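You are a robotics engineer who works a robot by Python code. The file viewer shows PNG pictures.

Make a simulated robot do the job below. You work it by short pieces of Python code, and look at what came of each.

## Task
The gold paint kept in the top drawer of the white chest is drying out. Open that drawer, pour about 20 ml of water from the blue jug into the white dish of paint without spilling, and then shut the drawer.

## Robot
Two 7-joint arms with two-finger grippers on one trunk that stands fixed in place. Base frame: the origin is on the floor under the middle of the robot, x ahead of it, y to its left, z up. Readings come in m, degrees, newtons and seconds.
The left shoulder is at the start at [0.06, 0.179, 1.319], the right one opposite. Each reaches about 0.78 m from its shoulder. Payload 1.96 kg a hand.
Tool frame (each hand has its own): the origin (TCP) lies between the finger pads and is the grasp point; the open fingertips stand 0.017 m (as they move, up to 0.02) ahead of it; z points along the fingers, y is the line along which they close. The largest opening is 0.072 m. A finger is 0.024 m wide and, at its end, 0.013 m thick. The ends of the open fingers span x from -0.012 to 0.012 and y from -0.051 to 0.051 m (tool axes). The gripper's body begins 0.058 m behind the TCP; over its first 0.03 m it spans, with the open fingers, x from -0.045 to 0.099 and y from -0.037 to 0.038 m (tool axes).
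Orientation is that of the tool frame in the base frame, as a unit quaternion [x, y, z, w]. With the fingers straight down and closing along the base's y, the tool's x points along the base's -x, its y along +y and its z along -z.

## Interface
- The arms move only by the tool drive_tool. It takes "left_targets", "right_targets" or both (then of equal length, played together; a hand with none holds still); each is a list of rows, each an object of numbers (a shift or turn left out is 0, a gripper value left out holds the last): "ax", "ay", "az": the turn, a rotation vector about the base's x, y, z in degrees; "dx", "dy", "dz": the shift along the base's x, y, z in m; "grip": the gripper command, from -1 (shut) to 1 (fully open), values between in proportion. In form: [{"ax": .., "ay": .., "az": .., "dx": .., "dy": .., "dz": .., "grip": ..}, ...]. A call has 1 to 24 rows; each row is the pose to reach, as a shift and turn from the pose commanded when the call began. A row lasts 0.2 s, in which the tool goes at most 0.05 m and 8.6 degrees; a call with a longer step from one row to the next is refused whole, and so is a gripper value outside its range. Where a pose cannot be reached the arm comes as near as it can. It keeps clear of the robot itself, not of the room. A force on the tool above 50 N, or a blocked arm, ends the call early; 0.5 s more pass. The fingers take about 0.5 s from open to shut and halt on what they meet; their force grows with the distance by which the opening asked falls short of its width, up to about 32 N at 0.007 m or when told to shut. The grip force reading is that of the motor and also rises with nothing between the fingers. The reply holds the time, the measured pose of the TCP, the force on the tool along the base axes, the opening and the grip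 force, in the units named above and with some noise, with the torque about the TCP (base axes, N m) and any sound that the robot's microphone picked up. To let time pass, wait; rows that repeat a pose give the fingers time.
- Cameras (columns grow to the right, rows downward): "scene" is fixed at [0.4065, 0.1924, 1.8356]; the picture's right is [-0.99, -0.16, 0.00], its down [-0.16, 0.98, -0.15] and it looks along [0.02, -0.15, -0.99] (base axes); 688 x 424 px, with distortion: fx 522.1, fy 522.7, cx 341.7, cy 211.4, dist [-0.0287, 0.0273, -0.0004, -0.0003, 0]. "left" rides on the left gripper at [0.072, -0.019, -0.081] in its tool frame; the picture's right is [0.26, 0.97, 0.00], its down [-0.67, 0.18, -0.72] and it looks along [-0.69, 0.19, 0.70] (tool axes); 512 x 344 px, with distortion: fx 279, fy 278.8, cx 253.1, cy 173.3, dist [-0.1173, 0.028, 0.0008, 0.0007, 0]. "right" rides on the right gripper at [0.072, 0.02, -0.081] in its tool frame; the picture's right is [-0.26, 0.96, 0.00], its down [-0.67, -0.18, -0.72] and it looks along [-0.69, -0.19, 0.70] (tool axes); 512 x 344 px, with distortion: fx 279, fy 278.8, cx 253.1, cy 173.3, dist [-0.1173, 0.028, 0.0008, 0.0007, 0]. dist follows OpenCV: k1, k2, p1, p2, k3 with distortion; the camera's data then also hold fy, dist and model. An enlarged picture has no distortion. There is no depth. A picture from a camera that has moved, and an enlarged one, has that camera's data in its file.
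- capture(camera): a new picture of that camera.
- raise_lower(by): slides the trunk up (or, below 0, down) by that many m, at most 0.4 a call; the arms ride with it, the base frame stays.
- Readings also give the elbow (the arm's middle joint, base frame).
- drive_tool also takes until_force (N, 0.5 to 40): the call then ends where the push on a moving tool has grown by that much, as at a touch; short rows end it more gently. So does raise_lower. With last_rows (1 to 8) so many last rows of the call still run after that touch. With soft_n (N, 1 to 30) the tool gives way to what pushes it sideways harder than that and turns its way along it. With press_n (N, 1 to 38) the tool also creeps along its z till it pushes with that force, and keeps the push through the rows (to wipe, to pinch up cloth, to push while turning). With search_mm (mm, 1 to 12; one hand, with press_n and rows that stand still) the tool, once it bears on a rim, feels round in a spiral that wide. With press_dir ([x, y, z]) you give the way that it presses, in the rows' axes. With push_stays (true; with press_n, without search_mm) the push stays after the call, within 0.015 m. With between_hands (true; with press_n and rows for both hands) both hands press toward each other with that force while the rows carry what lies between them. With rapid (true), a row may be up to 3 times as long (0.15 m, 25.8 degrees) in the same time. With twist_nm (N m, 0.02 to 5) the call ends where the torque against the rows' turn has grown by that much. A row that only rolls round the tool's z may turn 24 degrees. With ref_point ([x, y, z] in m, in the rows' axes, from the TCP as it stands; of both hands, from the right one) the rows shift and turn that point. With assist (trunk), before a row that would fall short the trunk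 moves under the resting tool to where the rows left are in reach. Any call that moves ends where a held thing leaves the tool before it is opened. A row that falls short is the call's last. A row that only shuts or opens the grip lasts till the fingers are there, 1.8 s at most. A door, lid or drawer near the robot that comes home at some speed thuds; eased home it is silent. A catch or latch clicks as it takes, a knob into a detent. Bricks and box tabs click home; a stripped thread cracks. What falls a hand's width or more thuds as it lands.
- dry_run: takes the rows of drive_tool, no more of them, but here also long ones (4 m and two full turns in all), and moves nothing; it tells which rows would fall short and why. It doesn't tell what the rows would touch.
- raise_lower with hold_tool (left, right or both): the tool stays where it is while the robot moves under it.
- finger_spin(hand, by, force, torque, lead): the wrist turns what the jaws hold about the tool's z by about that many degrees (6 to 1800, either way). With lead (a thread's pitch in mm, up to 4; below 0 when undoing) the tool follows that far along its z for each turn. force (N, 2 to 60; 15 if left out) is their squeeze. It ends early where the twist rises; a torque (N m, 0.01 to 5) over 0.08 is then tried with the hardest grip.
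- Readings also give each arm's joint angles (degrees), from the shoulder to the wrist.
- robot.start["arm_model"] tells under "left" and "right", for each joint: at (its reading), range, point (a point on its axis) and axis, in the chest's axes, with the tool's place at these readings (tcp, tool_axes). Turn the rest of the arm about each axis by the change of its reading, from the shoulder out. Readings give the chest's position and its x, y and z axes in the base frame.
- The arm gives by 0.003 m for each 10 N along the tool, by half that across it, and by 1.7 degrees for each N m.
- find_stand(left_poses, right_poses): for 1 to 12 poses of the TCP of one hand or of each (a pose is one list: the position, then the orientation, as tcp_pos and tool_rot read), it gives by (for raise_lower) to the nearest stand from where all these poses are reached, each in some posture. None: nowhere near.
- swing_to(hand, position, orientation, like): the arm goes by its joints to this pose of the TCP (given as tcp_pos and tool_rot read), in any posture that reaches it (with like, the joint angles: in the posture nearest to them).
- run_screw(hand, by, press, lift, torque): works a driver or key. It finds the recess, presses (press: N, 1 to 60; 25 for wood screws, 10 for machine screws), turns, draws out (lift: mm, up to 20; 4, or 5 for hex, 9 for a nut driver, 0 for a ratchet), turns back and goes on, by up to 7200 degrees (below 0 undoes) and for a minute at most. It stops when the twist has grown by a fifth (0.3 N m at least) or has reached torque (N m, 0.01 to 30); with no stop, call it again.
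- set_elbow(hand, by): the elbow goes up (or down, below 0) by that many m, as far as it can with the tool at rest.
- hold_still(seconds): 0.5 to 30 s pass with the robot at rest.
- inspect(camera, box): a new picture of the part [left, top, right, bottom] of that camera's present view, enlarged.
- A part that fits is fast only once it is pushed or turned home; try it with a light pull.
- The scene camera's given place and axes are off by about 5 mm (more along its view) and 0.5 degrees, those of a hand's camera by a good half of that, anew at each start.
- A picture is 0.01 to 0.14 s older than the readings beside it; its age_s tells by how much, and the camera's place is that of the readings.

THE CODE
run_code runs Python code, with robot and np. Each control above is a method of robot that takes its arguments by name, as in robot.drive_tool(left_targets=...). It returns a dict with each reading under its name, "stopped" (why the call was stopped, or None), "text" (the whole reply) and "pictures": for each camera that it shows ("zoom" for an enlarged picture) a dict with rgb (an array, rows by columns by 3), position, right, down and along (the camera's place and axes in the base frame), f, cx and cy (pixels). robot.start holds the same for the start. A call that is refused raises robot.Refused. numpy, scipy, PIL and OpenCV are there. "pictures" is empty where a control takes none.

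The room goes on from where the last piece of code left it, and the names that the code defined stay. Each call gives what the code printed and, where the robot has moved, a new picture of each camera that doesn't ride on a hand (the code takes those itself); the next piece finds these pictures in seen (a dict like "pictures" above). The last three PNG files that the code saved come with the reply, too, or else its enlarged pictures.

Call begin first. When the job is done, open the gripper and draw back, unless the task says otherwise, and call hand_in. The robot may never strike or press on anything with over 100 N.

Request:
begin()

```text
The code runs in /workdir/runs/start0.
time: 0.0
left_tcp_pos: [0.3855, 0.298, 1.1407]
left_tool_rot: [-0.001, 1.0, 0.0, -0.001]
left_ft_force: [-0.7, -0.1, -0.8]
left_torque: [-0.01, -0.02, 0.02]
left_width: 0.0722
left_finger_force: 0.1
left_joint angles: [21.2, 20.8, 1.1, 122.1, -0.6, 37.0, -19.7]
left_elbow: [0.1791, 0.2213, 1.5583]
right_tcp_pos: [0.5494, -0.0896, 1.1311]
right_tool_rot: [0.001, 1.0, 0.001, -0.001]
right_ft_force: [0.3, -0.1, -0.6]
right_torque: [0.0, -0.05, -0.01]
right_width: 0.0721
right_finger_force: 0.0
right_joint angles: [-14.5, 47.3, -6.1, 78.8, 5.5, 54.1, 7.1]
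right_elbow: [0.2745, -0.1262, 1.4795]
trunk travel left (down, up): [-0.864, 0.126]
chest position: [0.0028, 0.0012, 1.3182]
chest axes: [[1.0, 0.0, -0.0021], [0.0, 1.0, -0.0006], [0.0021, 0.0006, 1.0]]
at 0 s; pictures: scene
```

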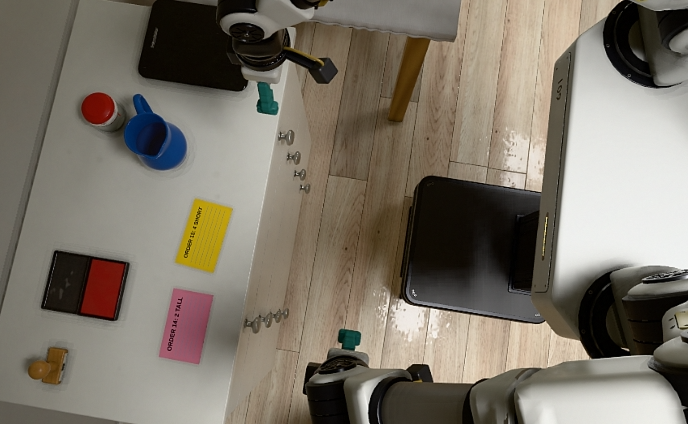

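```python
from PIL import Image
import json
print(robot.start.keys())
print(robot.start['text'])
print(robot.start['arm_model'])
def save(p,name,scale=1):
    im=Image.fromarray(np.asarray(p['rgb']).astype(np.uint8))
    if scale!=1: im=im.resize((int(im.width*scale),int(im.height*scale)),Image.LANCZOS)
    im.save(name+'.png')
r=robot.capture(camera='left'); L0=r['pictures']['left']; save(L0,'l',2)
r=robot.capture(camera='right'); R0=r['pictures']['right']; save(R0,'r',2)
r=robot.capture(camera='scene'); S0=r['pictures']['scene']; save(S0,'s',2)
print({k:v for k,v in S0.items() if k!='rgb'})
print({k:v for k,v in L0.items() if k!='rgb'})
print(r.keys())
```

```text
dict_keys(['stopped', 'text', 'time', 'left_tcp_pos', 'left_tool_rot', 'left_ft_force', 'left_torque', 'left_width', 'left_finger_force', 'left_joint angles', 'left_elbow', 'right_tcp_pos', 'right_tool_rot', 'right_ft_force', 'right_torque', 'right_width', 'right_finger_force', 'right_joint angles', 'right_elbow', 'trunk travel left (down, up)', 'chest position', 'chest axes', 'pictures', 'arm_model'])
time: 0.0
left_tcp_pos: [0.3855, 0.298, 1.1407]
left_tool_rot: [-0.001, 1.0, 0.0, -0.001]
left_ft_force: [-0.7, -0.1, -0.8]
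left_torque: [-0.01, -0.02, 0.02]
left_width: 0.0722
left_finger_force: 0.1
left_joint angles: [21.2, 20.8, 1.1, 122.1, -0.6, 37.0, -19.7]
left_elbow: [0.1791, 0.2213, 1.5583]
right_tcp_pos: [0.5494, -0.0896, 1.1311]
right_tool_rot: [0.001, 1.0, 0.001, -0.001]
right_ft_force: [0.3, -0.1, -0.6]
right_torque: [0.0, -0.05, -0.01]
right_width: 0.0721
right_finger_force: 0.0
right_joint angles: [-14.5, 47.3, -6.1, 78.8, 5.5, 54.1, 7.1]
right_elbow: [0.2745, -0.1262, 1.4795]
trunk travel left (down, up): [-0.864, 0.126]
chest position: [0.0028, 0.0012, 1.3182]
chest axes: [[1.0, 0.0, -0.0021], [0.0, 1.0, -0.0006], [0.0021, 0.0006, 1.0]]
{'left': {'at': [21.21, 20.85, 1.12, 122.09, -0.62, 37.02, -19.66], 'range': [[-129.0, 129.0], [-18.0, 155.0], [-147.0, 147.0], [2.0, 147.0], [-164.0, 164.0], [-115.0, 55.0], [-172.0, 172.0]], 'point': [[0.0574, 0.1778, -0.0994], [0.0572, 0.1777, 0.0006], [0.0839, 0.1881, 0.0764], [0.1766, 0.2233, 0.2409], [0.2594, 0.2533, 0.182], [0.3806, 0.2966, 0.0124], [0.3809, 0.2966, -0.0576]], 'axis': [[-0.0021, -0.0006, 1.0], [-0.3618, 0.9323, -0.0002], [-0.3298, -0.1281, -0.9353], [-0.3447, 0.9387, -0.0071], [-0.5695, -0.2031, 0.7965], [-0.3366, 0.9417, -0.0005], [-0.0032, -0.0006, 1.0]], 'slides': [False, False, False, False, False, False, False], 'tcp': [0.3812, 0.2967, -0.1756], 'tool_axes': [[-1.0, -0.0001, -0.0032], [-0.0001, 1.0, 0.0006], [0.0032, 0.0006, -1.0]]}, 'right': {'at': [-14.47, 47.35, -6.06, 78.78, 5.51, 54.09, 7.12], 'range': [[-129.0, 129.0], [-18.0, 155.0], [-147.0, 147.0], [2.0, 147.0], [-164.0, 164.0], [-115.0, 55.0], [-172.0, 172.0]], 'point': [[0.0574, -0.1793, -0.0996], [0.0572, -0.1794, 0.0004], [0.1147, -0.1646, 0.0554], [0.2725, -0.1276, 0.1585], [0.3727, -0.1117, 0.128], [0.5442, -0.0903, 0.0037], [0.5445, -0.0902, -0.0663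]], 'axis': [[0.0021, 0.0006, -1.0], [-0.2498, 0.9683, 0.0001], [0.7107, 0.1833, 0.6792], [-0.179, 0.9808, -0.0774], [0.8056, 0.1009, -0.5838], [-0.1239, 0.9923, 0.0006], [0.0033, 0.001, -1.0]], 'slides': [False, False, False, False, False, False, False], 'tcp': [0.5449, -0.0901, -0.1843], 'tool_axes': [[-1.0, 0.0001, -0.0033], [0.0001, 1.0, 0.001], [0.0033, 0.001, -1.0]]}}
{'position': array([0.4065, 0.1924, 1.8356]), 'right': array([-0.9876, -0.1571,  0.    ]), 'down': array([-0.1553,  0.9763, -0.1505]), 'along': array([ 0.0236, -0.1486, -0.9886]), 'f': 522.1, 'cx': 341.7, 'cy': 211.4, 'fy': 522.7, 'dist': array([-0.0287,  0.0273, -0.0004, -0.0003,  0.    ]), 'model': 'radial', 'age_s': 0.083}
{'position': array([0.3157, 0.2791, 1.2224]), 'right': array([-2.617e-01,  9.652e-01, -2.000e-04]), 'down': array([0.6759, 0.1834, 0.7138]), 'along': array([ 0.6889,  0.1866, -0.7003]), 'f': 279.0, 'cx': 253.1, 'cy': 173.3, 'fy': 278.8, 'dist': array([-0.1173,  0.028 ,  0.0008,  0.0007,  0.    ]), 'model': 'radial', 'age_s': 0.02}
dict_keys(['stopped', 'text', 'taken', 'pictures'])
at 0 s; pictures: l.png, r.png, s.png
```

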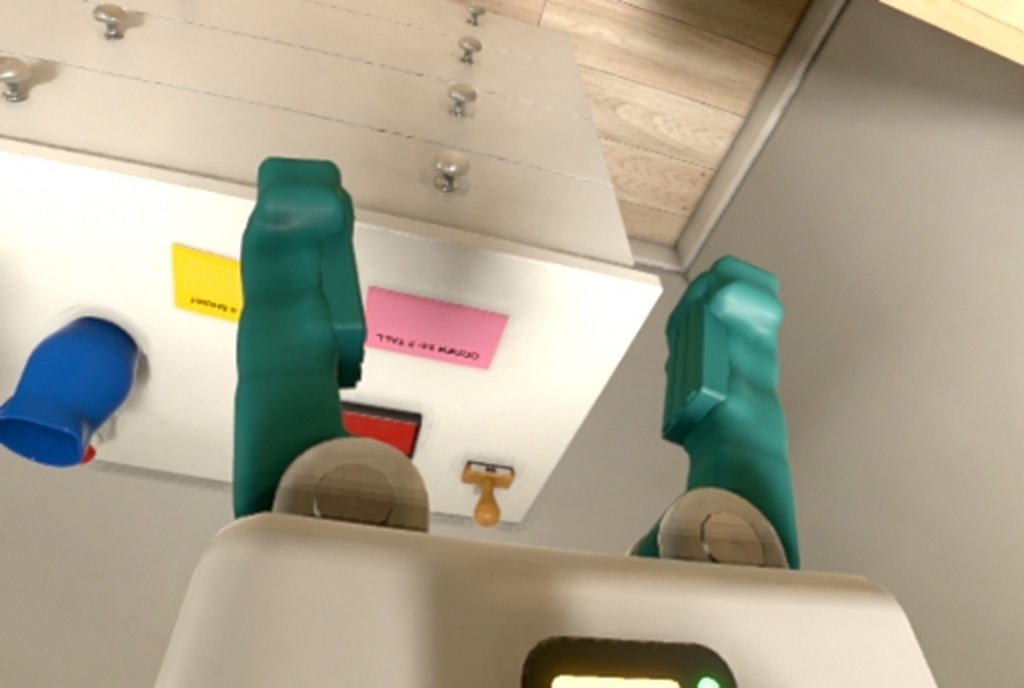

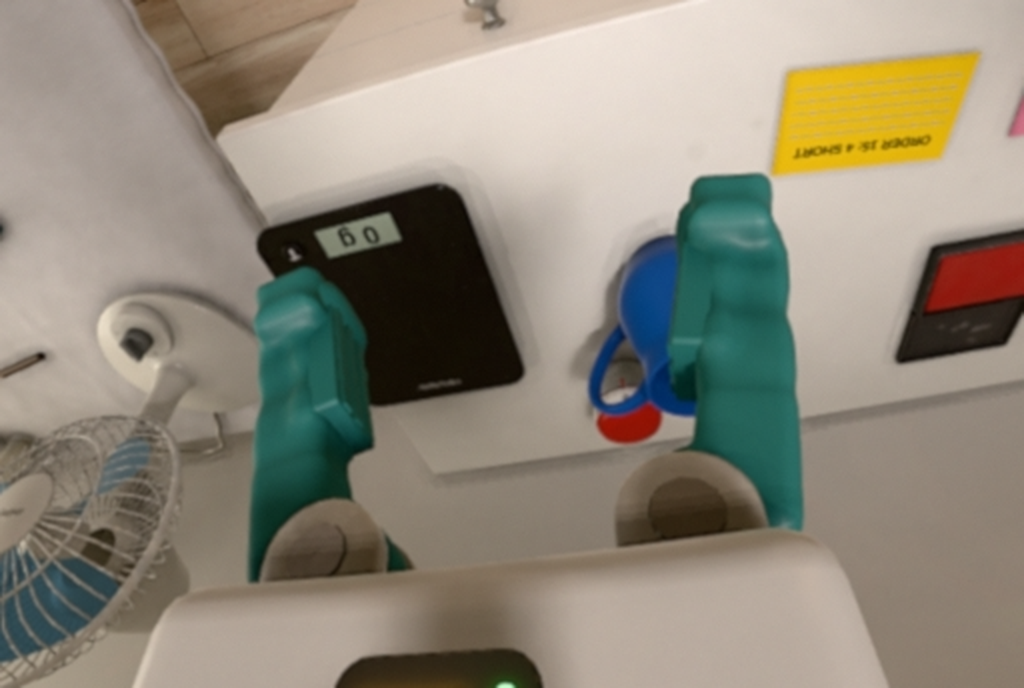

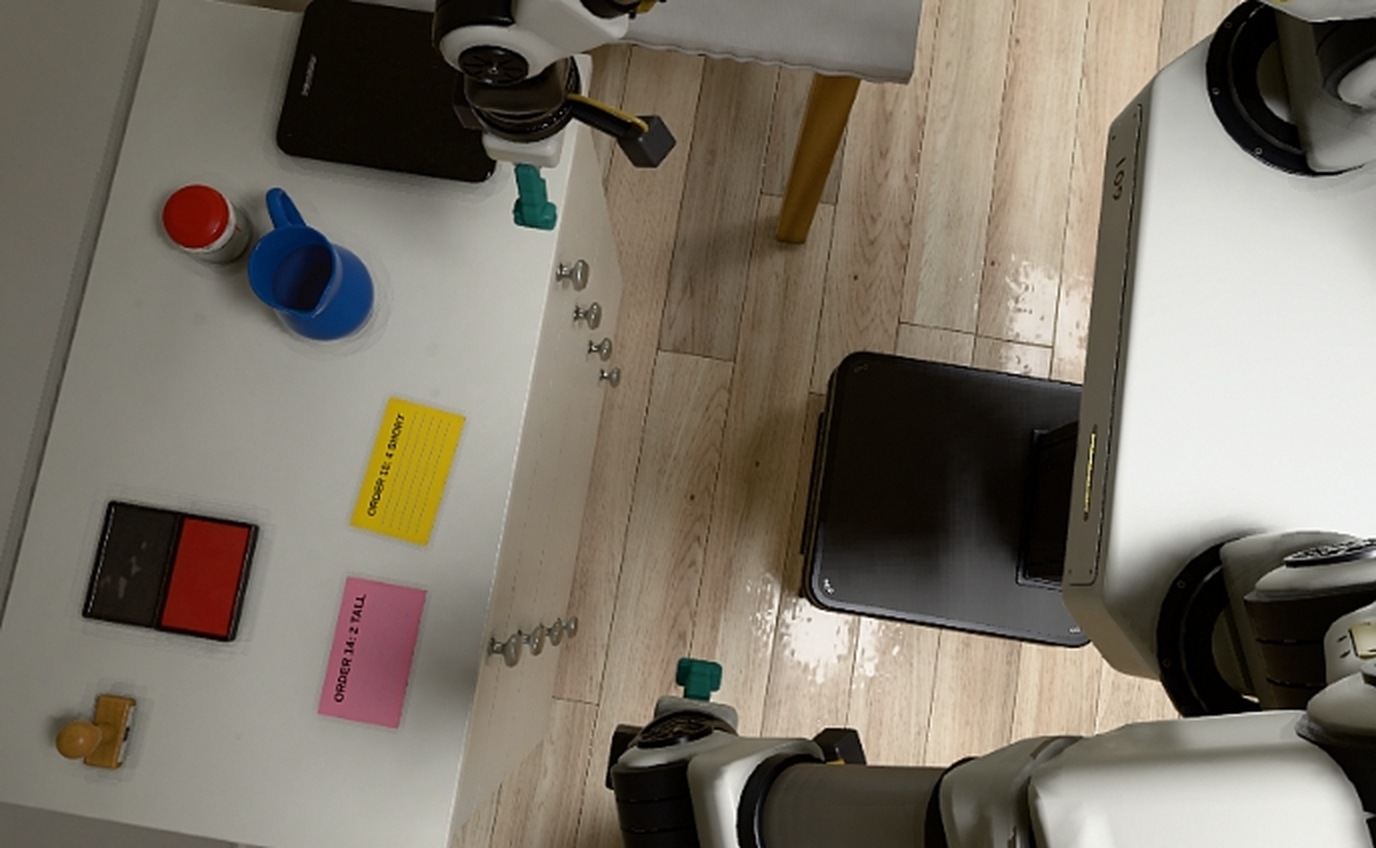

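```python
import cv2
from scipy.spatial.transform import Rotation as Rot
def Kof(p): return np.array([[p['f'],0,p['cx']],[0,p.get('fy',p['f']),p['cy']],[0,0,1.]])
def Dof(p): return np.array(p.get('dist',np.zeros(5)) if p.get('dist',None) is not None else np.zeros(5),float)
def Rof(p): return np.array([p['right'],p['down'],p['along']]).T
def ray(p,u,v):
    x=cv2.undistortPointsIter(np.array([[[u,v]]],float),Kof(p),Dof(p),None,None,(3,50,1e-9))[0,0]
    d=Rof(p)@np.array([x[0],x[1],1]); return np.array(p['position']),d/np.linalg.norm(d)
def proj(p,X):
    X=np.atleast_2d(X).astype(float); Xc=(X-p['position'])@Rof(p)
    return cv2.projectPoints(Xc,np.zeros(3),np.zeros(3),Kof(p),Dof(p))[0][:,0,:]
def tri(*obs):
    A=np.zeros((3,3));b=np.zeros(3);rs=[]
    for p,u,v in obs:
        o,d=ray(p,u,v);M=np.eye(3)-np.outer(d,d);A+=M;b+=M@o;rs.append((o,M))
    X=np.linalg.solve(A,b)
    return X.round(4),[round(float(np.linalg.norm(M@(X-o))),4) for o,M in rs]
def onz(p,u,v,z):
    o,d=ray(p,u,v); return (o+d*(z-o[2])/d[2]).round(4)
def onx(p,u,v,x):
    o,d=ray(p,u,v); return (o+d*(x-o[0])/d[0]).round(4)
print('knobL',tri((S0,512/2,650/2),(L0,450/2,166/2)))
print('knobR',tri((S0,578/2,274/2),(L0,10/2,70/2),(R0,483/2,0)))
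print('pink',tri((S0,427/2,591/2),(L0,369/2,286/2)),tri((S0,399/2,728/2),(L0,509/2,314/2)),tri((S0,318/2,713/2),(L0,489/2,368/2)))
print('yellow',tri((S0,466/2,416/2),(L0,172/2,243/2),(R0,787/2,71/2)),tri((S0,392/2,397/2),(L0,175/2,307/2),(R0,773/2,175/2)),tri((S0,428/2,546/2),(R0,980/2,52/2)))
print('red cap',tri((S0,195/2,215/2),(R0,629/2,424/2)))
r=robot.inspect(camera='scene',box=[70,80,210,180]); Z=r['pictures']['zoom']; save(Z,'z1'); print(Z['rgb'].shape,{k:v for k,v in Z.items() if k!='rgb'})
r=robot.inspect(camera='right',box=[270,100,380,230]); Z2=r['pictures']['zoom']; save(Z2,'z2')
r=robot.inspect(camera='left',box=[0,140,110,250]); Z3=r['pictures']['zoom']; save(Z3,'z3')
```

```text
knobL (array([0.5702, 0.2911, 0.7393]), [0.0023, 0.0023])
knobR (array([ 0.5746, -0.1162,  0.7294]), [0.0028, 0.0013, 0.0034])
pink (array([0.643 , 0.2413, 0.8466]), [0.0026, 0.0026]) (array([0.6439, 0.368 , 0.8465]), [0.0026, 0.0026]) (array([0.7211, 0.3678, 0.8448]), [0.0032, 0.0032])
yellow (array([0.638 , 0.0735, 0.8487]), [0.0034, 0.0023, 0.0022]) (array([0.7114, 0.0667, 0.8515]), [0.0034, 0.0025, 0.0023]) (array([0.6488, 0.197 , 0.856 ]), [0.0017, 0.0017])
red cap (array([ 0.9088, -0.0684,  0.9074]), [0.0004, 0.0004])
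(420, 688, 3) {'position': array([0.4065, 0.1924, 1.8356]), 'right': array([-0.9876, -0.1571,  0.    ]), 'down': array([-0.1553,  0.9763, -0.1505]), 'along': array([ 0.0236, -0.1486, -0.9886]), 'f': 2182.7, 'cx': 1190.9, 'cy': 551.7, 'age_s': 0.083}
at 0 s; pictures: z1.png, z2.png, z3.png
```

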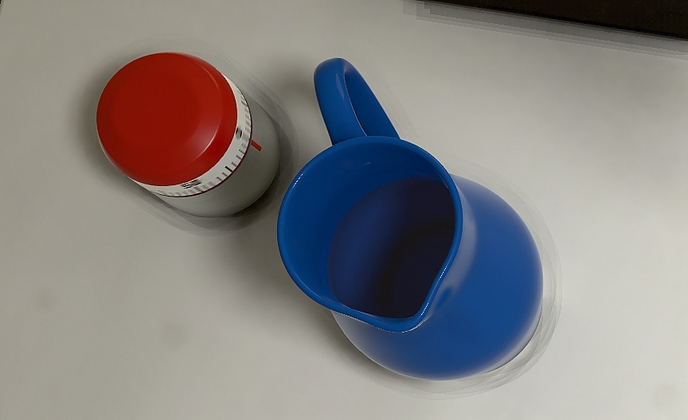

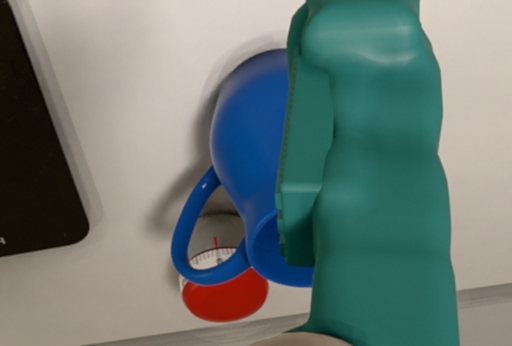

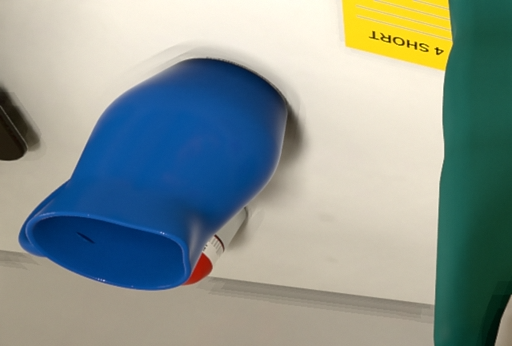

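```python
print('rim c',tri((Z,370,228),(Z3,108,250)))
print('spout',tri((Z,412,327),(Z3,185,232)))
X,_=tri((Z,370,228),(Z3,108,250)); zr=X[2]
for uv in [(278,228),(462,228),(372,137),(412,329),(330,305),(365,137)]: print(uv,onz(Z,*uv,zr))
print('handle top',tri((Z,330,66),(Z2,182,268)))
print('handle low',tri((Z,385,135),(Z2,215,175)))
print('handle up',tri((Z,348,138),(Z2,248,255)))
for z in [0.85,0.88,0.9]: print(z,onz(Z,543,280,z),onz(Z,445,380,z),onz(Z3,287,110,z),onz(Z3,98,120,z))
for uv in [(557,290/1),(545,330),(500,545),(449,845),(590,55)]: print(uv,onz(S0,uv[0]/2,uv[1]/2,0.849))
print('scale',[onz(S0,u/2,v/2,0.87) for u,v in [(277,152),(494,183),(310,0)]])
```

```text
rim c (array([ 0.7811, -0.0168,  0.9706]), [0.0007, 0.0007])
spout (array([0.7588, 0.0224, 0.965 ]), [0.0031, 0.0031])
(278, 228) [ 0.818  -0.0114  0.9706]
(462, 228) [ 0.7435 -0.0233  0.9706]
(372, 137) [ 0.7882 -0.0555  0.9706]
(412, 329) [0.7548 0.0216 0.9706]
(330, 305) [0.7899 0.017  0.9706]
(365, 137) [ 0.7911 -0.0551  0.9706]
handle top (array([ 0.8245, -0.0906,  0.943 ]), [0.0009, 0.0009])
handle low (array([ 0.8093, -0.069 ,  0.8947]), [0.0111, 0.0111])
handle up (array([ 0.8008, -0.0538,  0.9613]), [0.0025, 0.0025])
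0.85 [ 0.748  -0.0347  0.85  ] [0.7832 0.0191 0.85  ] [0.7842 0.0208 0.85  ] [ 0.8288 -0.1062  0.85  ]
0.88 [ 0.7376 -0.0278  0.88  ] [0.7717 0.0244 0.88  ] [0.7464 0.0416 0.88  ] [ 0.7875 -0.0751  0.88  ]
0.9 [ 0.7307 -0.0232  0.9   ] [0.7641 0.0279 0.9   ] [0.7213 0.0555 0.9   ] [ 0.7599 -0.0544  0.9   ]
(557, 290.0) [ 0.5723 -0.0657  0.849 ]
(545, 330) [ 0.5768 -0.0246  0.849 ]
(500, 545) [0.5821 0.1858 0.849 ]
(449, 845) [0.5788 0.4586 0.849 ]
(590, 55) [ 0.5826 -0.3127  0.849 ]
scale [array([ 0.8642, -0.1546,  0.87  ]), array([ 0.6481, -0.1562,  0.87  ]), array([ 0.8665, -0.3168,  0.87  ])]
at 0 s; pictures: none, as the robot has not moved
```

```python
np.set_printoptions(precision=4,suppress=True,linewidth=160)
ST=dict(robot.start)
def upd(r):
    for k,v in r.items():
        if k!='pictures': ST[k]=v
    return r
def pose(h): return np.array(ST[h+'_tcp_pos'],float),Rot.from_quat(ST[h+'_tool_rot'])
def ori(yaw,pitch,roll=0):
    # fingers along yaw, pitched down by pitch; roll 0: camera (tool x) underneath; roll about tool z
    base=Rot.from_matrix(np.array([[0,0,-1],[0,1,0],[1,0,0]],float).T)
    return Rot.from_euler('z',yaw,degrees=True)*Rot.from_euler('y',pitch,degrees=True)*base*Rot.from_euler('z',roll,degrees=True)
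def row(d,rv,g=None):
    r=dict(dx=float(d[0]),dy=float(d[1]),dz=float(d[2]),ax=float(rv[0]),ay=float(rv[1]),az=float(rv[2]))
    if g is not None: r['grip']=float(g)
    return r
def show(h=None):
    for hh in ([h] if h else ['left','right']):
        print(hh,'p',ST[hh+'_tcp_pos'],'q',ST[hh+'_tool_rot'],'F',ST[hh+'_ft_force'],'T',ST[hh+'_torque'],'w',ST[hh+'_width'],'gf',ST[hh+'_finger_force'],'\n   j',ST[hh+'_joint angles'],'elb',ST[hh+'_elbow'])
    print('t',ST['time'],'chest',ST['chest position'],'stopped',ST['stopped'])
def rows_to(h,p=None,R=None,v=0.03,w=6,g=None,ease=True):
    p0,R0_=pose(h)
    d=np.zeros(3) if p is None else np.array(p)-p0
    rv=np.zeros(3) if R is None else (R*R0_.inv()).as_rotvec(degrees=True)
    n=int(max(1,np.ceil(max(np.linalg.norm(d)/v,np.linalg.norm(rv)/w))))
    return d,rv,n
def go(h,p=None,R=None,v=0.03,w=6,g=None,**kw):
    d,rv,n=rows_to(h,p,R,v,w)
    done=0
    while done<n:
        m=min(24,n-done)
        rows=[row(d*(i+1)/n,rv*(i+1)/n,g) for i in range(m)]
        r=upd(robot.drive_tool(**{h+'_targets':rows},**kw)); done+=m
        if r['stopped']: print('STOP',r['stopped']); break
    extra=[l for l in r['text'].split('\n') if l.split(':')[0] not in r or 'sound' in l]
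    if extra: print(extra)
    return r
def dry(h,p,R):
    d,rv,n=rows_to(h,p,R,0.04,8); n=min(n,24)
    r=robot.dry_run(**{h+'_targets':[row(d*(i+1)/n,rv*(i+1)/n) for i in range(n)]})
    print(r['text']); return r
def cap(c,name=None,s=2):
    p=robot.capture(camera=c)['pictures'][c]
    if name: save(p,name,s)
    return p
def zoom(c,box,name=None,s=1):
    p=robot.inspect(camera=c,box=[int(b) for b in box])['pictures']['zoom']
    if name: save(p,name,s)
    return p
def P7(p,R): return [float(x) for x in p]+[float(x) for x in R.as_quat()]
print(ori(0,90).as_quat())
dry('right',[0.60,-0.10,0.98],ori(25,45))
dry('left',[0.50,0.29,0.78],ori(0,30))
print(robot.find_stand(left_poses=[P7([0.57,0.29,0.735],ori(0,30)),P7([0.3,0.29,0.735],ori(0,30))])['text'])
for yaw in [-15,-10,0,15,30]:
  for pit in [0,15,25]:
    print(yaw,pit,robot.find_stand(right_poses=[P7([0.781,-0.017,0.945],ori(yaw,pit,180))])['text'])
```

```text
[0. 1. 0. 0.]
every row is in reach
every row is in reach
by: -0.2
-15 0 by: None
-15 15 by: None
-15 25 by: None
-10 0 by: None
-10 15 by: None
-10 25 by: None
0 0 by: -0.4
0 15 by: None
0 25 by: None
15 0 by: -0.3
15 15 by: None
15 25 by: None
30 0 by: None
30 15 by: None
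30 25 by: None
at 0 s; pictures: scene
```

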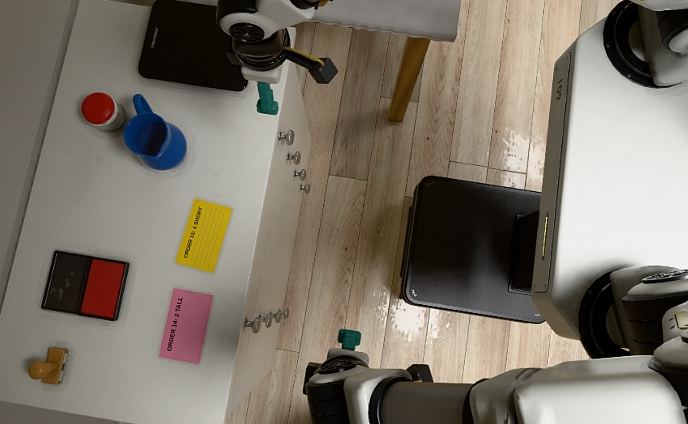

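```python
go('right',[0.58,-0.10,1.0],ori(25,50))
show('right')
R1=cap('right','r')
print(proj(R1,[[0.781,-0.017,0.97],[0.781,-0.017,0.85]]))
```

```text
right p [0.5798, -0.1001, 1.0008] q [-0.203, 0.917, 0.072, 0.334] F [-0.1, -0.9, 0.6] T [-0.02, 0.02, -0.02] w 0.0721 gf 0.0 
   j [15.8, 64.3, 23.2, 95.9, -8.1, -12.2, -28.2] elb [0.3103, -0.2351, 1.4057]
t 2.9 chest [0.0028, 0.0008, 1.3182] stopped None
[[277.4448 152.7439]
 [260.083   58.5594]]
at 3 s; pictures: scene, r.png
```

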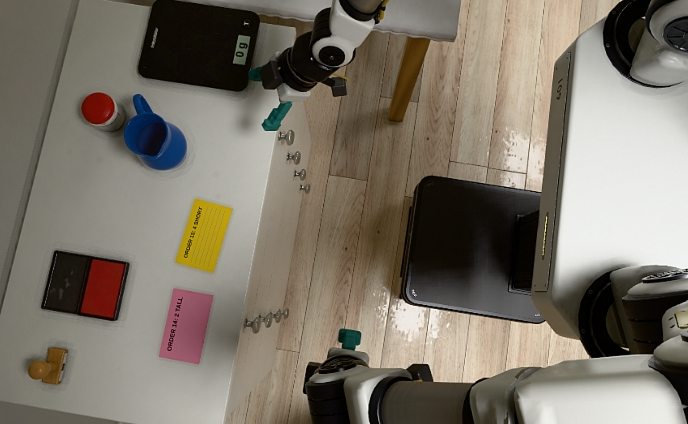

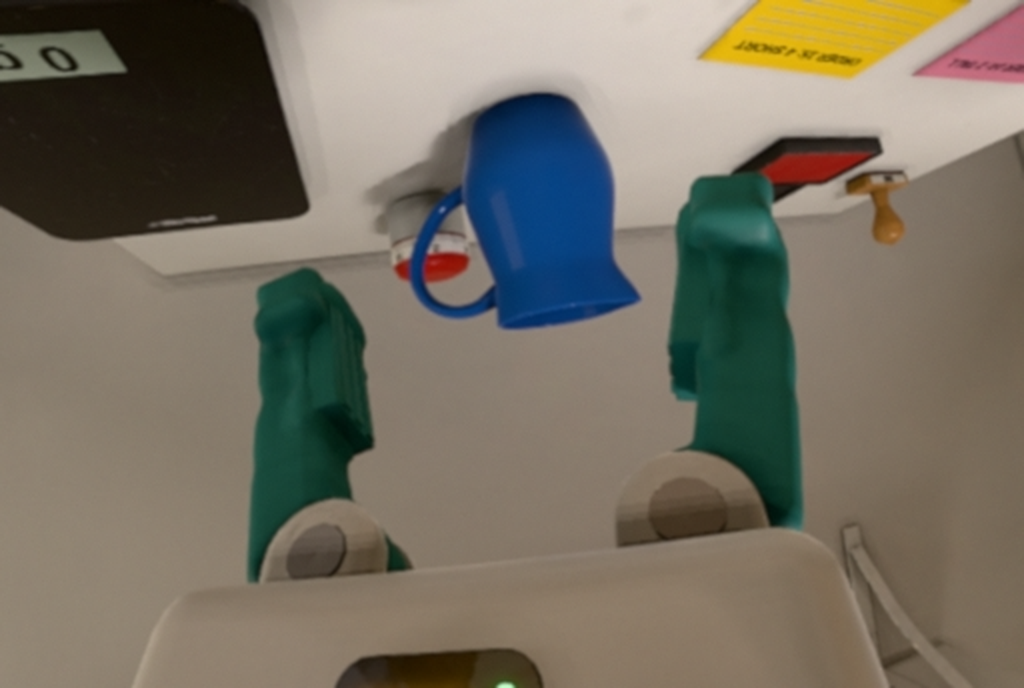

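```python
ZR1=zoom('right',[195,35,335,175],'z1',2)
print(ZR1['rgb'].shape)
from PIL import ImageDraw
def ortho(p,c,ex,ey,W,H,s=4000,name='o',grid=0.01):
    # image of the plane through c; ex to right, ey up
    c=np.array(c,float);ex=np.array(ex,float);ey=np.array(ey,float)
    nx,ny=int(W*s),int(H*s)
    a=(np.arange(nx)-nx/2)/s;b=-(np.arange(ny)-ny/2)/s
    A,B=np.meshgrid(a,b);X=c+A[...,None]*ex+B[...,None]*ey
    Xc=(X-p['position'])@Rof(p);x=Xc[...,0]/Xc[...,2];y=Xc[...,1]/Xc[...,2]
    k=Dof(p);r2=x*x+y*y;f=1+k[0]*r2+k[1]*r2**2
    xd=x*f+2*k[2]*x*y+k[3]*(r2+2*x*x);yd=y*f+k[2]*(r2+2*y*y)+2*k[3]*x*y
    u=xd*p['f']+p['cx'];v=yd*p.get('fy',p['f'])+p['cy']
    im=cv2.remap(np.asarray(p['rgb']).astype(np.uint8),u.astype(np.float32),v.astype(np.float32),cv2.INTER_CUBIC)
    I=Image.fromarray(im);d=ImageDraw.Draw(I,'RGBA')
    if grid:
        for i in range(-int(W/2/grid),int(W/2/grid)+1):
            xx=nx/2+i*grid*s;d.line([(xx,0),(xx,ny)],fill=(255,255,0,130 if i%5==0 else 50));d.text((xx+2,2),'%d'%round(i*grid*1000),fill=(255,0,0,255))
        for i in range(-int(H/2/grid),int(H/2/grid)+1):
            yy=ny/2-i*grid*s;d.line([(0,yy),(nx,yy)],fill=(255,255,0,130 if i%5==0 else 50));d.text((2,yy),'%d'%round(i*grid*1000),fill=(255,0,0,255))
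    I.save(name+'.png');return im
a=np.radians(-61);hd=np.array([np.cos(a),np.sin(a),0])
_=ortho(ZR1,[0.781,-0.017,0.91],hd,[0,0,1],0.2,0.18,5000,'o')
ZS=zoom('scene',[70,80,210,180],'z2',2)
```

```text
(346, 512, 3)
at 3 s; pictures: z1.png, o.png, z2.png
```

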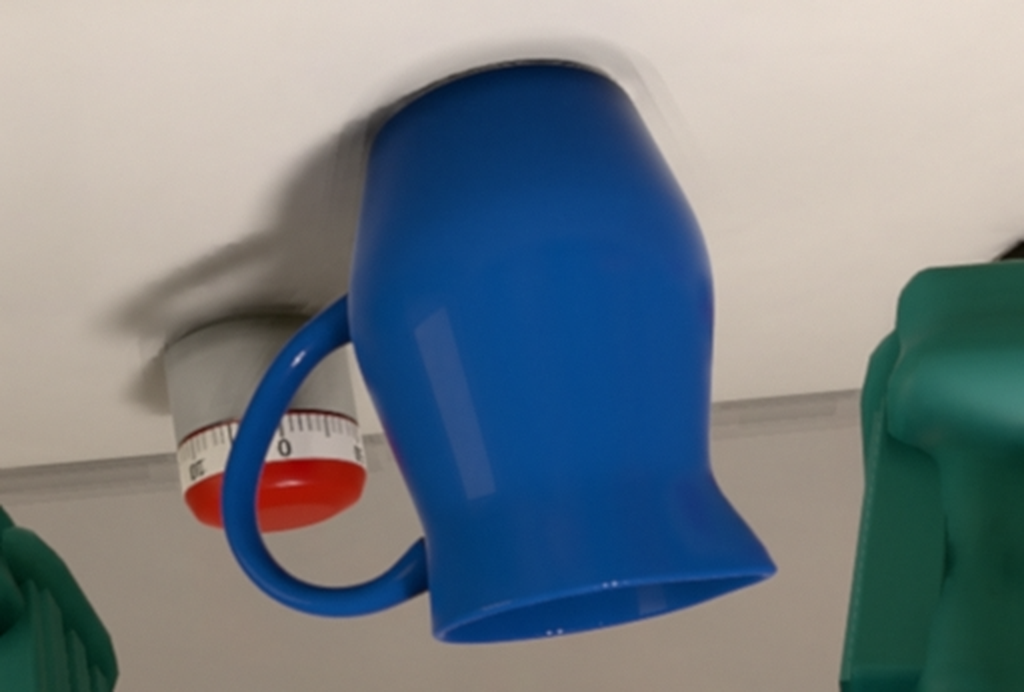

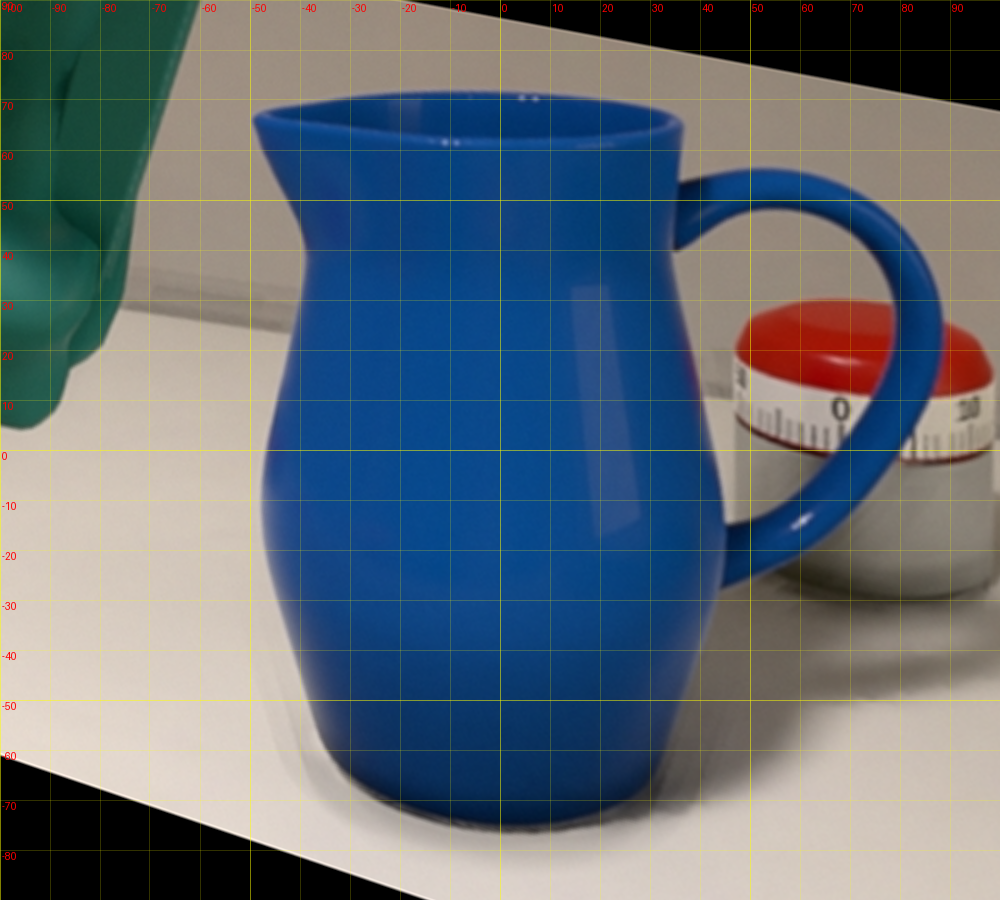

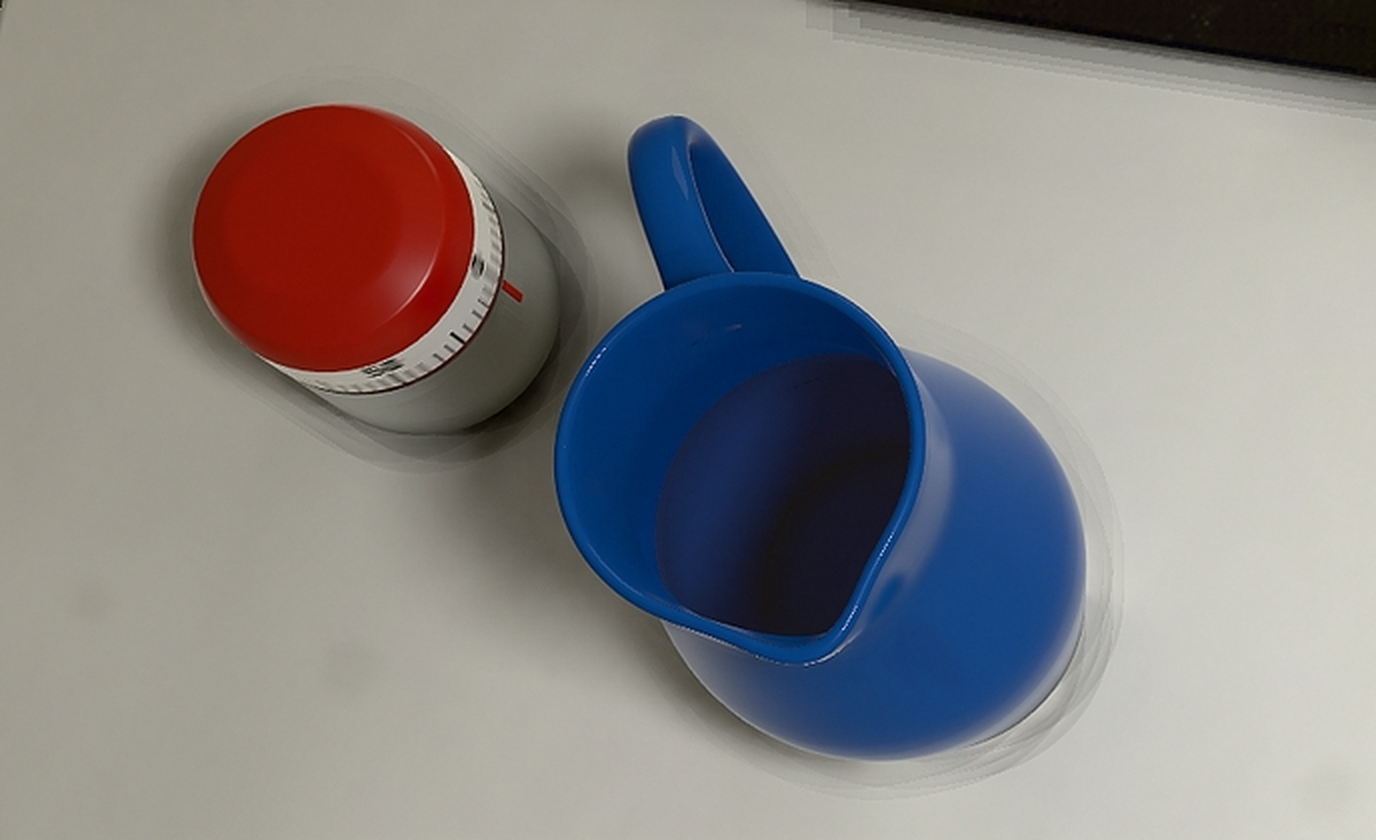

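```python
go('right',[0.55,-0.15,1.05],ori(15,55))
go('left',[0.45,0.291,1.0],ori(0,35))
show()
r=upd(robot.raise_lower(by=-0.2,hold_tool='right')); show()
L1=cap('left','l')
print(proj(L1,[[0.57,0.291,0.737]]))
```

```text
left p [0.4484, 0.2902, 1.0012] q [0.0, 0.887, 0.0, 0.462] F [0.6, -0.3, 0.9] T [0.0, 0.02, 0.0] w 0.0722 gf 0.0 
   j [65.1, 70.9, 31.8, 124.9, -23.7, -45.8, -40.5] elb [0.1885, 0.4136, 1.3795]
right p [0.5483, -0.1513, 1.0508] q [-0.126, 0.945, 0.041, 0.299] F [0.7, -0.4, -0.5] T [0.01, -0.03, -0.01] w 0.0721 gf 0.0 
   j [16.3, 49.5, 17.9, 108.4, 0.0, -9.3, -23.7] elb [0.2815, -0.2304, 1.4728]
t 7.7 chest [0.0014, 0.0009, 1.3207] stopped None
left p [0.4471, 0.2915, 0.8021] q [0.0, 0.887, 0.0, 0.462] F [0.7, 0.5, -0.6] T [-0.01, 0.03, -0.01] w 0.0722 gf 0.1 
   j [64.6, 70.1, 31.4, 125.2, -23.8, -45.9, -39.6] elb [0.1901, 0.409, 1.1827]
right p [0.5482, -0.15, 1.0521] q [-0.125, 0.945, 0.041, 0.299] F [0.5, -0.9, -0.7] T [0.01, 0.02, 0.01] w 0.0721 gf 0.1 
   j [21.1, 18.2, 23.6, 110.3, 6.4, 19.0, -21.4] elb [0.1726, -0.2062, 1.3667]
t 11.3 chest [0.0014, 0.0014, 1.1195] stopped None
[[245.73    56.9314]]
at 11 s; pictures: scene, l.png
```

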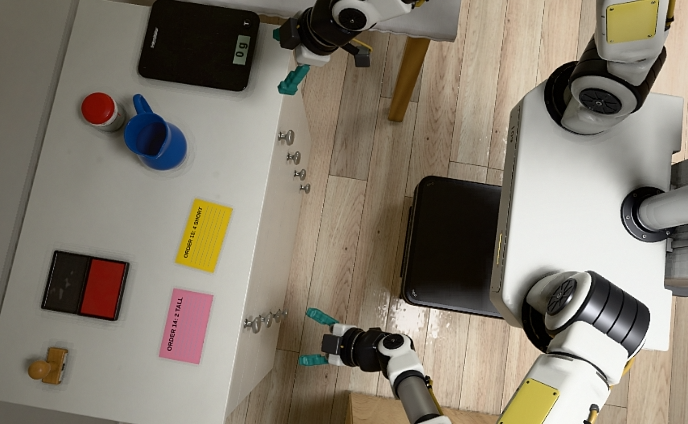

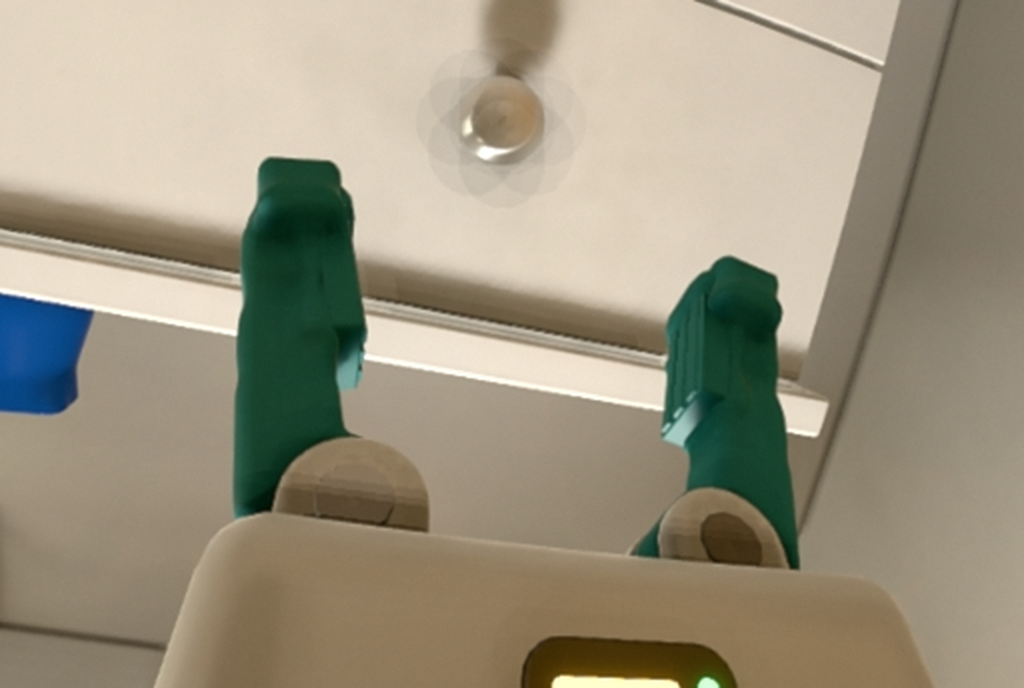

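```python
S1=seen['scene']
for z in [0.45,0.6,0.75,0.9]: print('table',onz(S1,347,391,z),onz(L0,440,0,z),onz(L0,511,35,z))
ZK1=zoom('left',[215,25,290,100],'z1')
ZK2=zoom('scene',[230,295,300,350],'z2')
print('knob',tri((L1,503/2,119/2),(L0,450/2,166/2)),tri((L1,503/2,119/2),(S0,512/2,650/2)))
print('top corner',tri((L1,819/2,434/2),(L0,662/2,287/2)),tri((L1,827/2,399/2),(L0,660/2,277/2)))
print('drawer low corner',tri((L1,884/2,68/2),(L0,612/2,184/2)))
```

```text
table [0.3532 0.4406 0.45  ] [0.338 0.78  0.45 ] [0.3447 1.0411 0.45  ]
table [0.359  0.4138 0.6   ] [0.3336 0.6828 0.6   ] [0.339  0.8932 0.6   ]
table [0.3647 0.3869 0.75  ] [0.3293 0.5855 0.75  ] [0.3334 0.7452 0.75  ]
table [0.3705 0.36   0.9   ] [0.325  0.4882 0.9   ] [0.3278 0.5972 0.9   ]
knob (array([0.5715, 0.2947, 0.7375]), [0.0013, 0.0013]) (array([0.5699, 0.2925, 0.7376]), [0.0034, 0.0034])
top corner (array([0.5794, 0.4925, 0.8442]), [0.0001, 0.0001]) (array([0.5829, 0.4951, 0.8258]), [0.0013, 0.0013])
drawer low corner (array([0.5874, 0.476 , 0.6576]), [0.0, 0.0])
at 11 s; pictures: z1.png, z2.png
```

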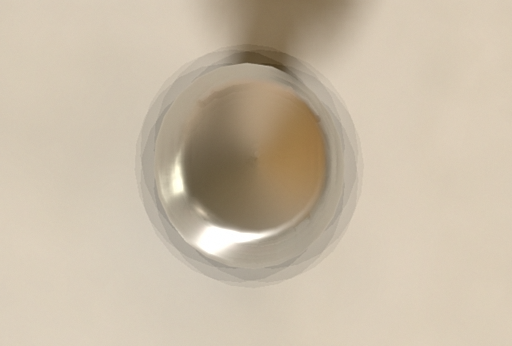

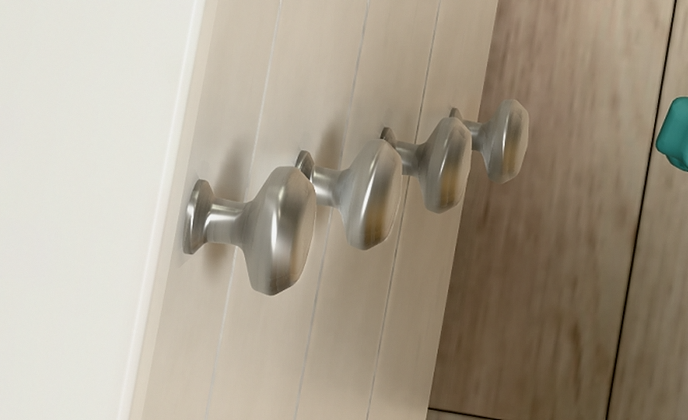

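```python
print(tri((ZK2,283,230),(ZK1,250,165)), onz(ZK2,195,215,0.7375), onz(ZK2,315,232,0.7375), onz(ZK2,290,167,0.7375), onz(ZK2,272,295,0.7375))
go('left',[0.52,0.293,0.745],ori(0,30))
show('left')
dry('left',[0.27,0.293,0.7375],ori(0,30))
L2=cap('left','l')
print(proj(L2,[[0.571,0.293,0.7375]]))
```

```text
(array([0.5678, 0.2922, 0.7385]), [0.0033, 0.0033]) [0.5924 0.2888 0.7375] [0.5595 0.2881 0.7375] [0.5693 0.2722 0.7375] [0.5679 0.3064 0.7375]
left p [0.5209, 0.2942, 0.7443] q [0.001, 0.866, 0.0, 0.5] F [-0.2, 0.6, -0.4] T [-0.01, -0.01, 0.01] w 0.0722 gf 0.1 
   j [56.6, 86.5, 32.1, 101.6, -28.9, -43.6, -36.8] elb [0.2228, 0.3948, 1.1091]
t 12.5 chest [0.0018, 0.0013, 1.1191] stopped None
every row is in reach
[[245.5698 126.3974]]
at 13 s; pictures: scene, l.png
```

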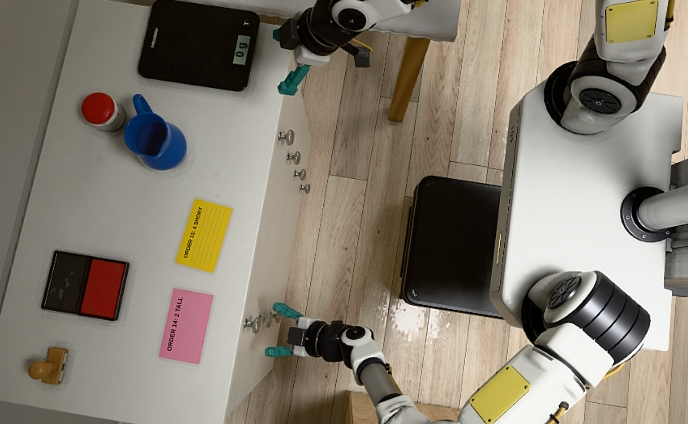

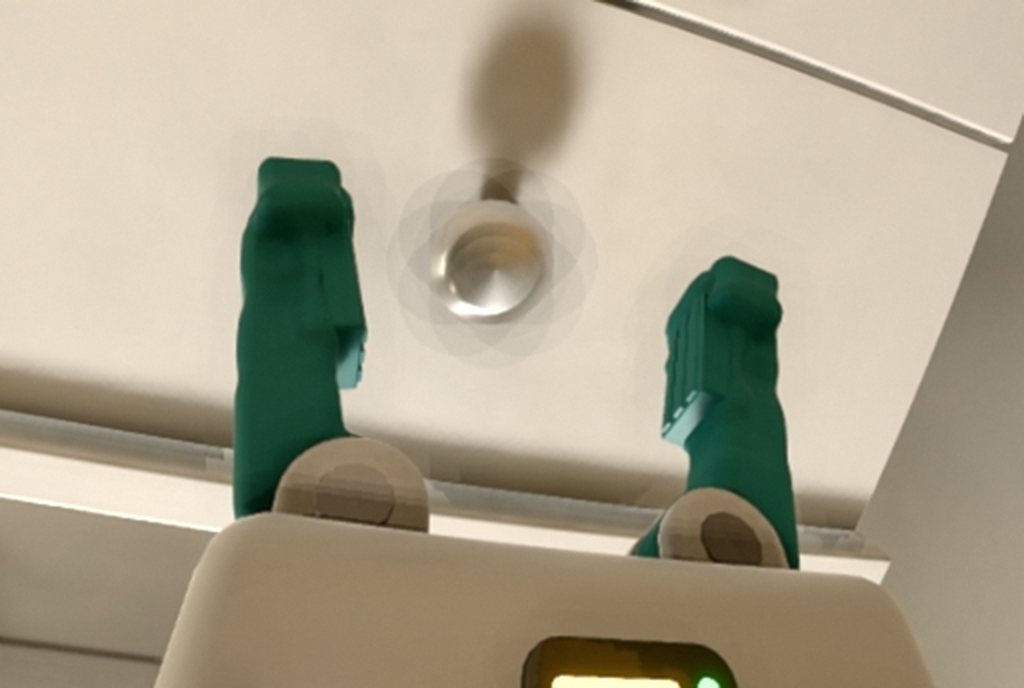

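```python
print(tri((L2,487/2,262/2),(L1,503/2,119/2),(L0,450/2,166/2)))
go('left',[0.564,0.2932,0.739],ori(0,30),v=0.01,until_force=5)
show('left')
L3=cap('left','l0')
r=upd(robot.drive_tool(left_targets=[dict(grip=-1)]*4)); show('left')
L3=cap('left','l')
```

```text
(array([0.5703, 0.2939, 0.7391]), [0.0019, 0.0024, 0.0007])
left p [0.5641, 0.2923, 0.7394] q [0.001, 0.866, 0.0, 0.5] F [-0.5, 0.2, 0.2] T [-0.01, -0.02, 0.02] w 0.0722 gf 0.1 
   j [51.2, 89.2, 33.8, 91.3, -26.7, -38.4, -35.2] elb [0.2435, 0.3769, 1.0942]
t 14.8 chest [0.0017, 0.0013, 1.119] stopped None
left p [0.565, 0.2905, 0.7384] q [0.001, 0.867, -0.001, 0.498] F [0.3, -2.8, -0.1] T [0.17, 0.04, 0.21] w 0.0302 gf 32.3 
   j [51.1, 89.2, 33.8, 91.3, -26.6, -38.2, -35.2] elb [0.2427, 0.3751, 1.0931]
t 16.4 chest [0.0025, 0.0007, 1.1189] stopped None
at 16 s; pictures: scene, l0.png, l.png
```

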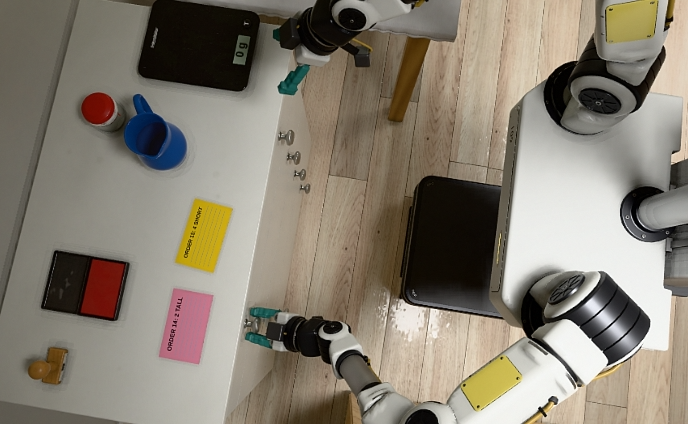

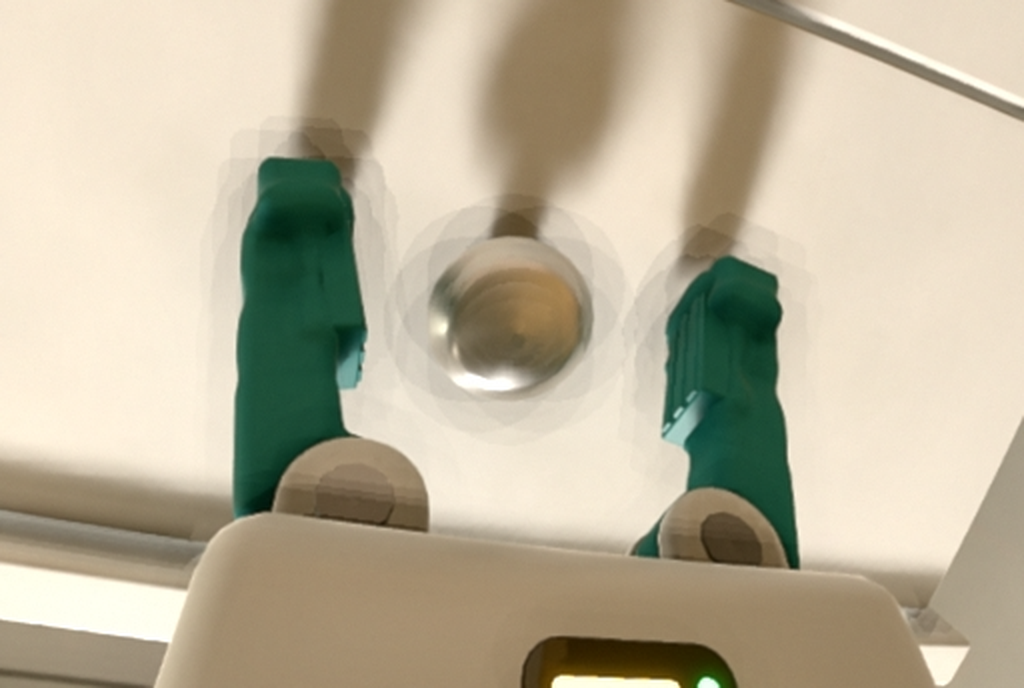

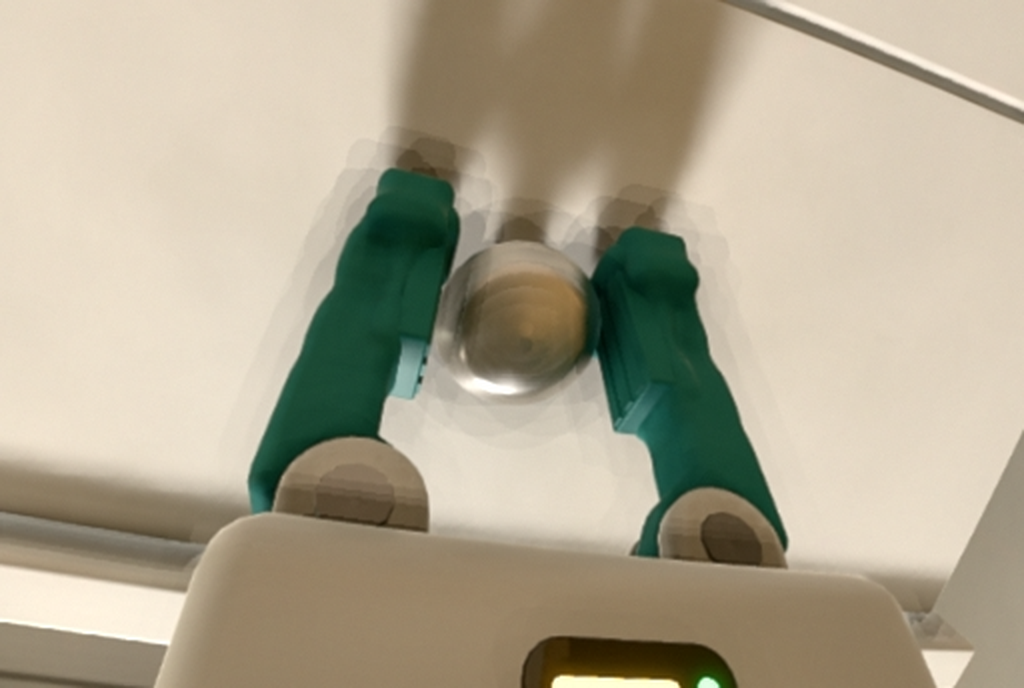

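```python
xs=np.cumsum([0.001,0.002,0.003,0.004,0.005]+[0.006]*14+[0.004,0.002])
r=upd(robot.drive_tool(left_targets=[dict(dx=-float(x)) for x in xs],soft_n=5)); print(r['text'])
L3=cap('left','l')
```

```text
time: 21.0
left_tcp_pos: [0.4618, 0.2911, 0.7369]
left_tool_rot: [0.001, 0.867, -0.002, 0.499]
left_ft_force: [3.1, -4.5, 0.7]
left_torque: [-0.02, 0.04, -0.03]
left_width: 0.0302
left_finger_force: 31.5
left_joint angles: [60.9, 85.1, 26.7, 111.2, -34.2, -51.1, -35.6]
left_elbow: [0.2036, 0.4083, 1.1121]
right_tcp_pos: [0.548, -0.1503, 1.0515]
right_tool_rot: [-0.125, 0.945, 0.041, 0.299]
right_ft_force: [-0.5, -0.6, 0.2]
right_torque: [0.02, 0.0, 0.01]
right_width: 0.0721
right_finger_force: 0.0
right_joint angles: [21.1, 18.0, 23.5, 110.5, 6.9, 19.0, -21.8]
right_elbow: [0.169, -0.2055, 1.3625]
left joints allow a turn about the tool's z of: [230.0, -200.0]
trunk travel left (down, up): [-0.664, 0.326]
chest position: [0.0024, 0.0007, 1.1189]
chest axes: [[1.0, 0.0, -0.0025], [0.0, 1.0, -0.0004], [0.0025, 0.0004, 1.0]]
at 21 s; pictures: scene, l.png
```

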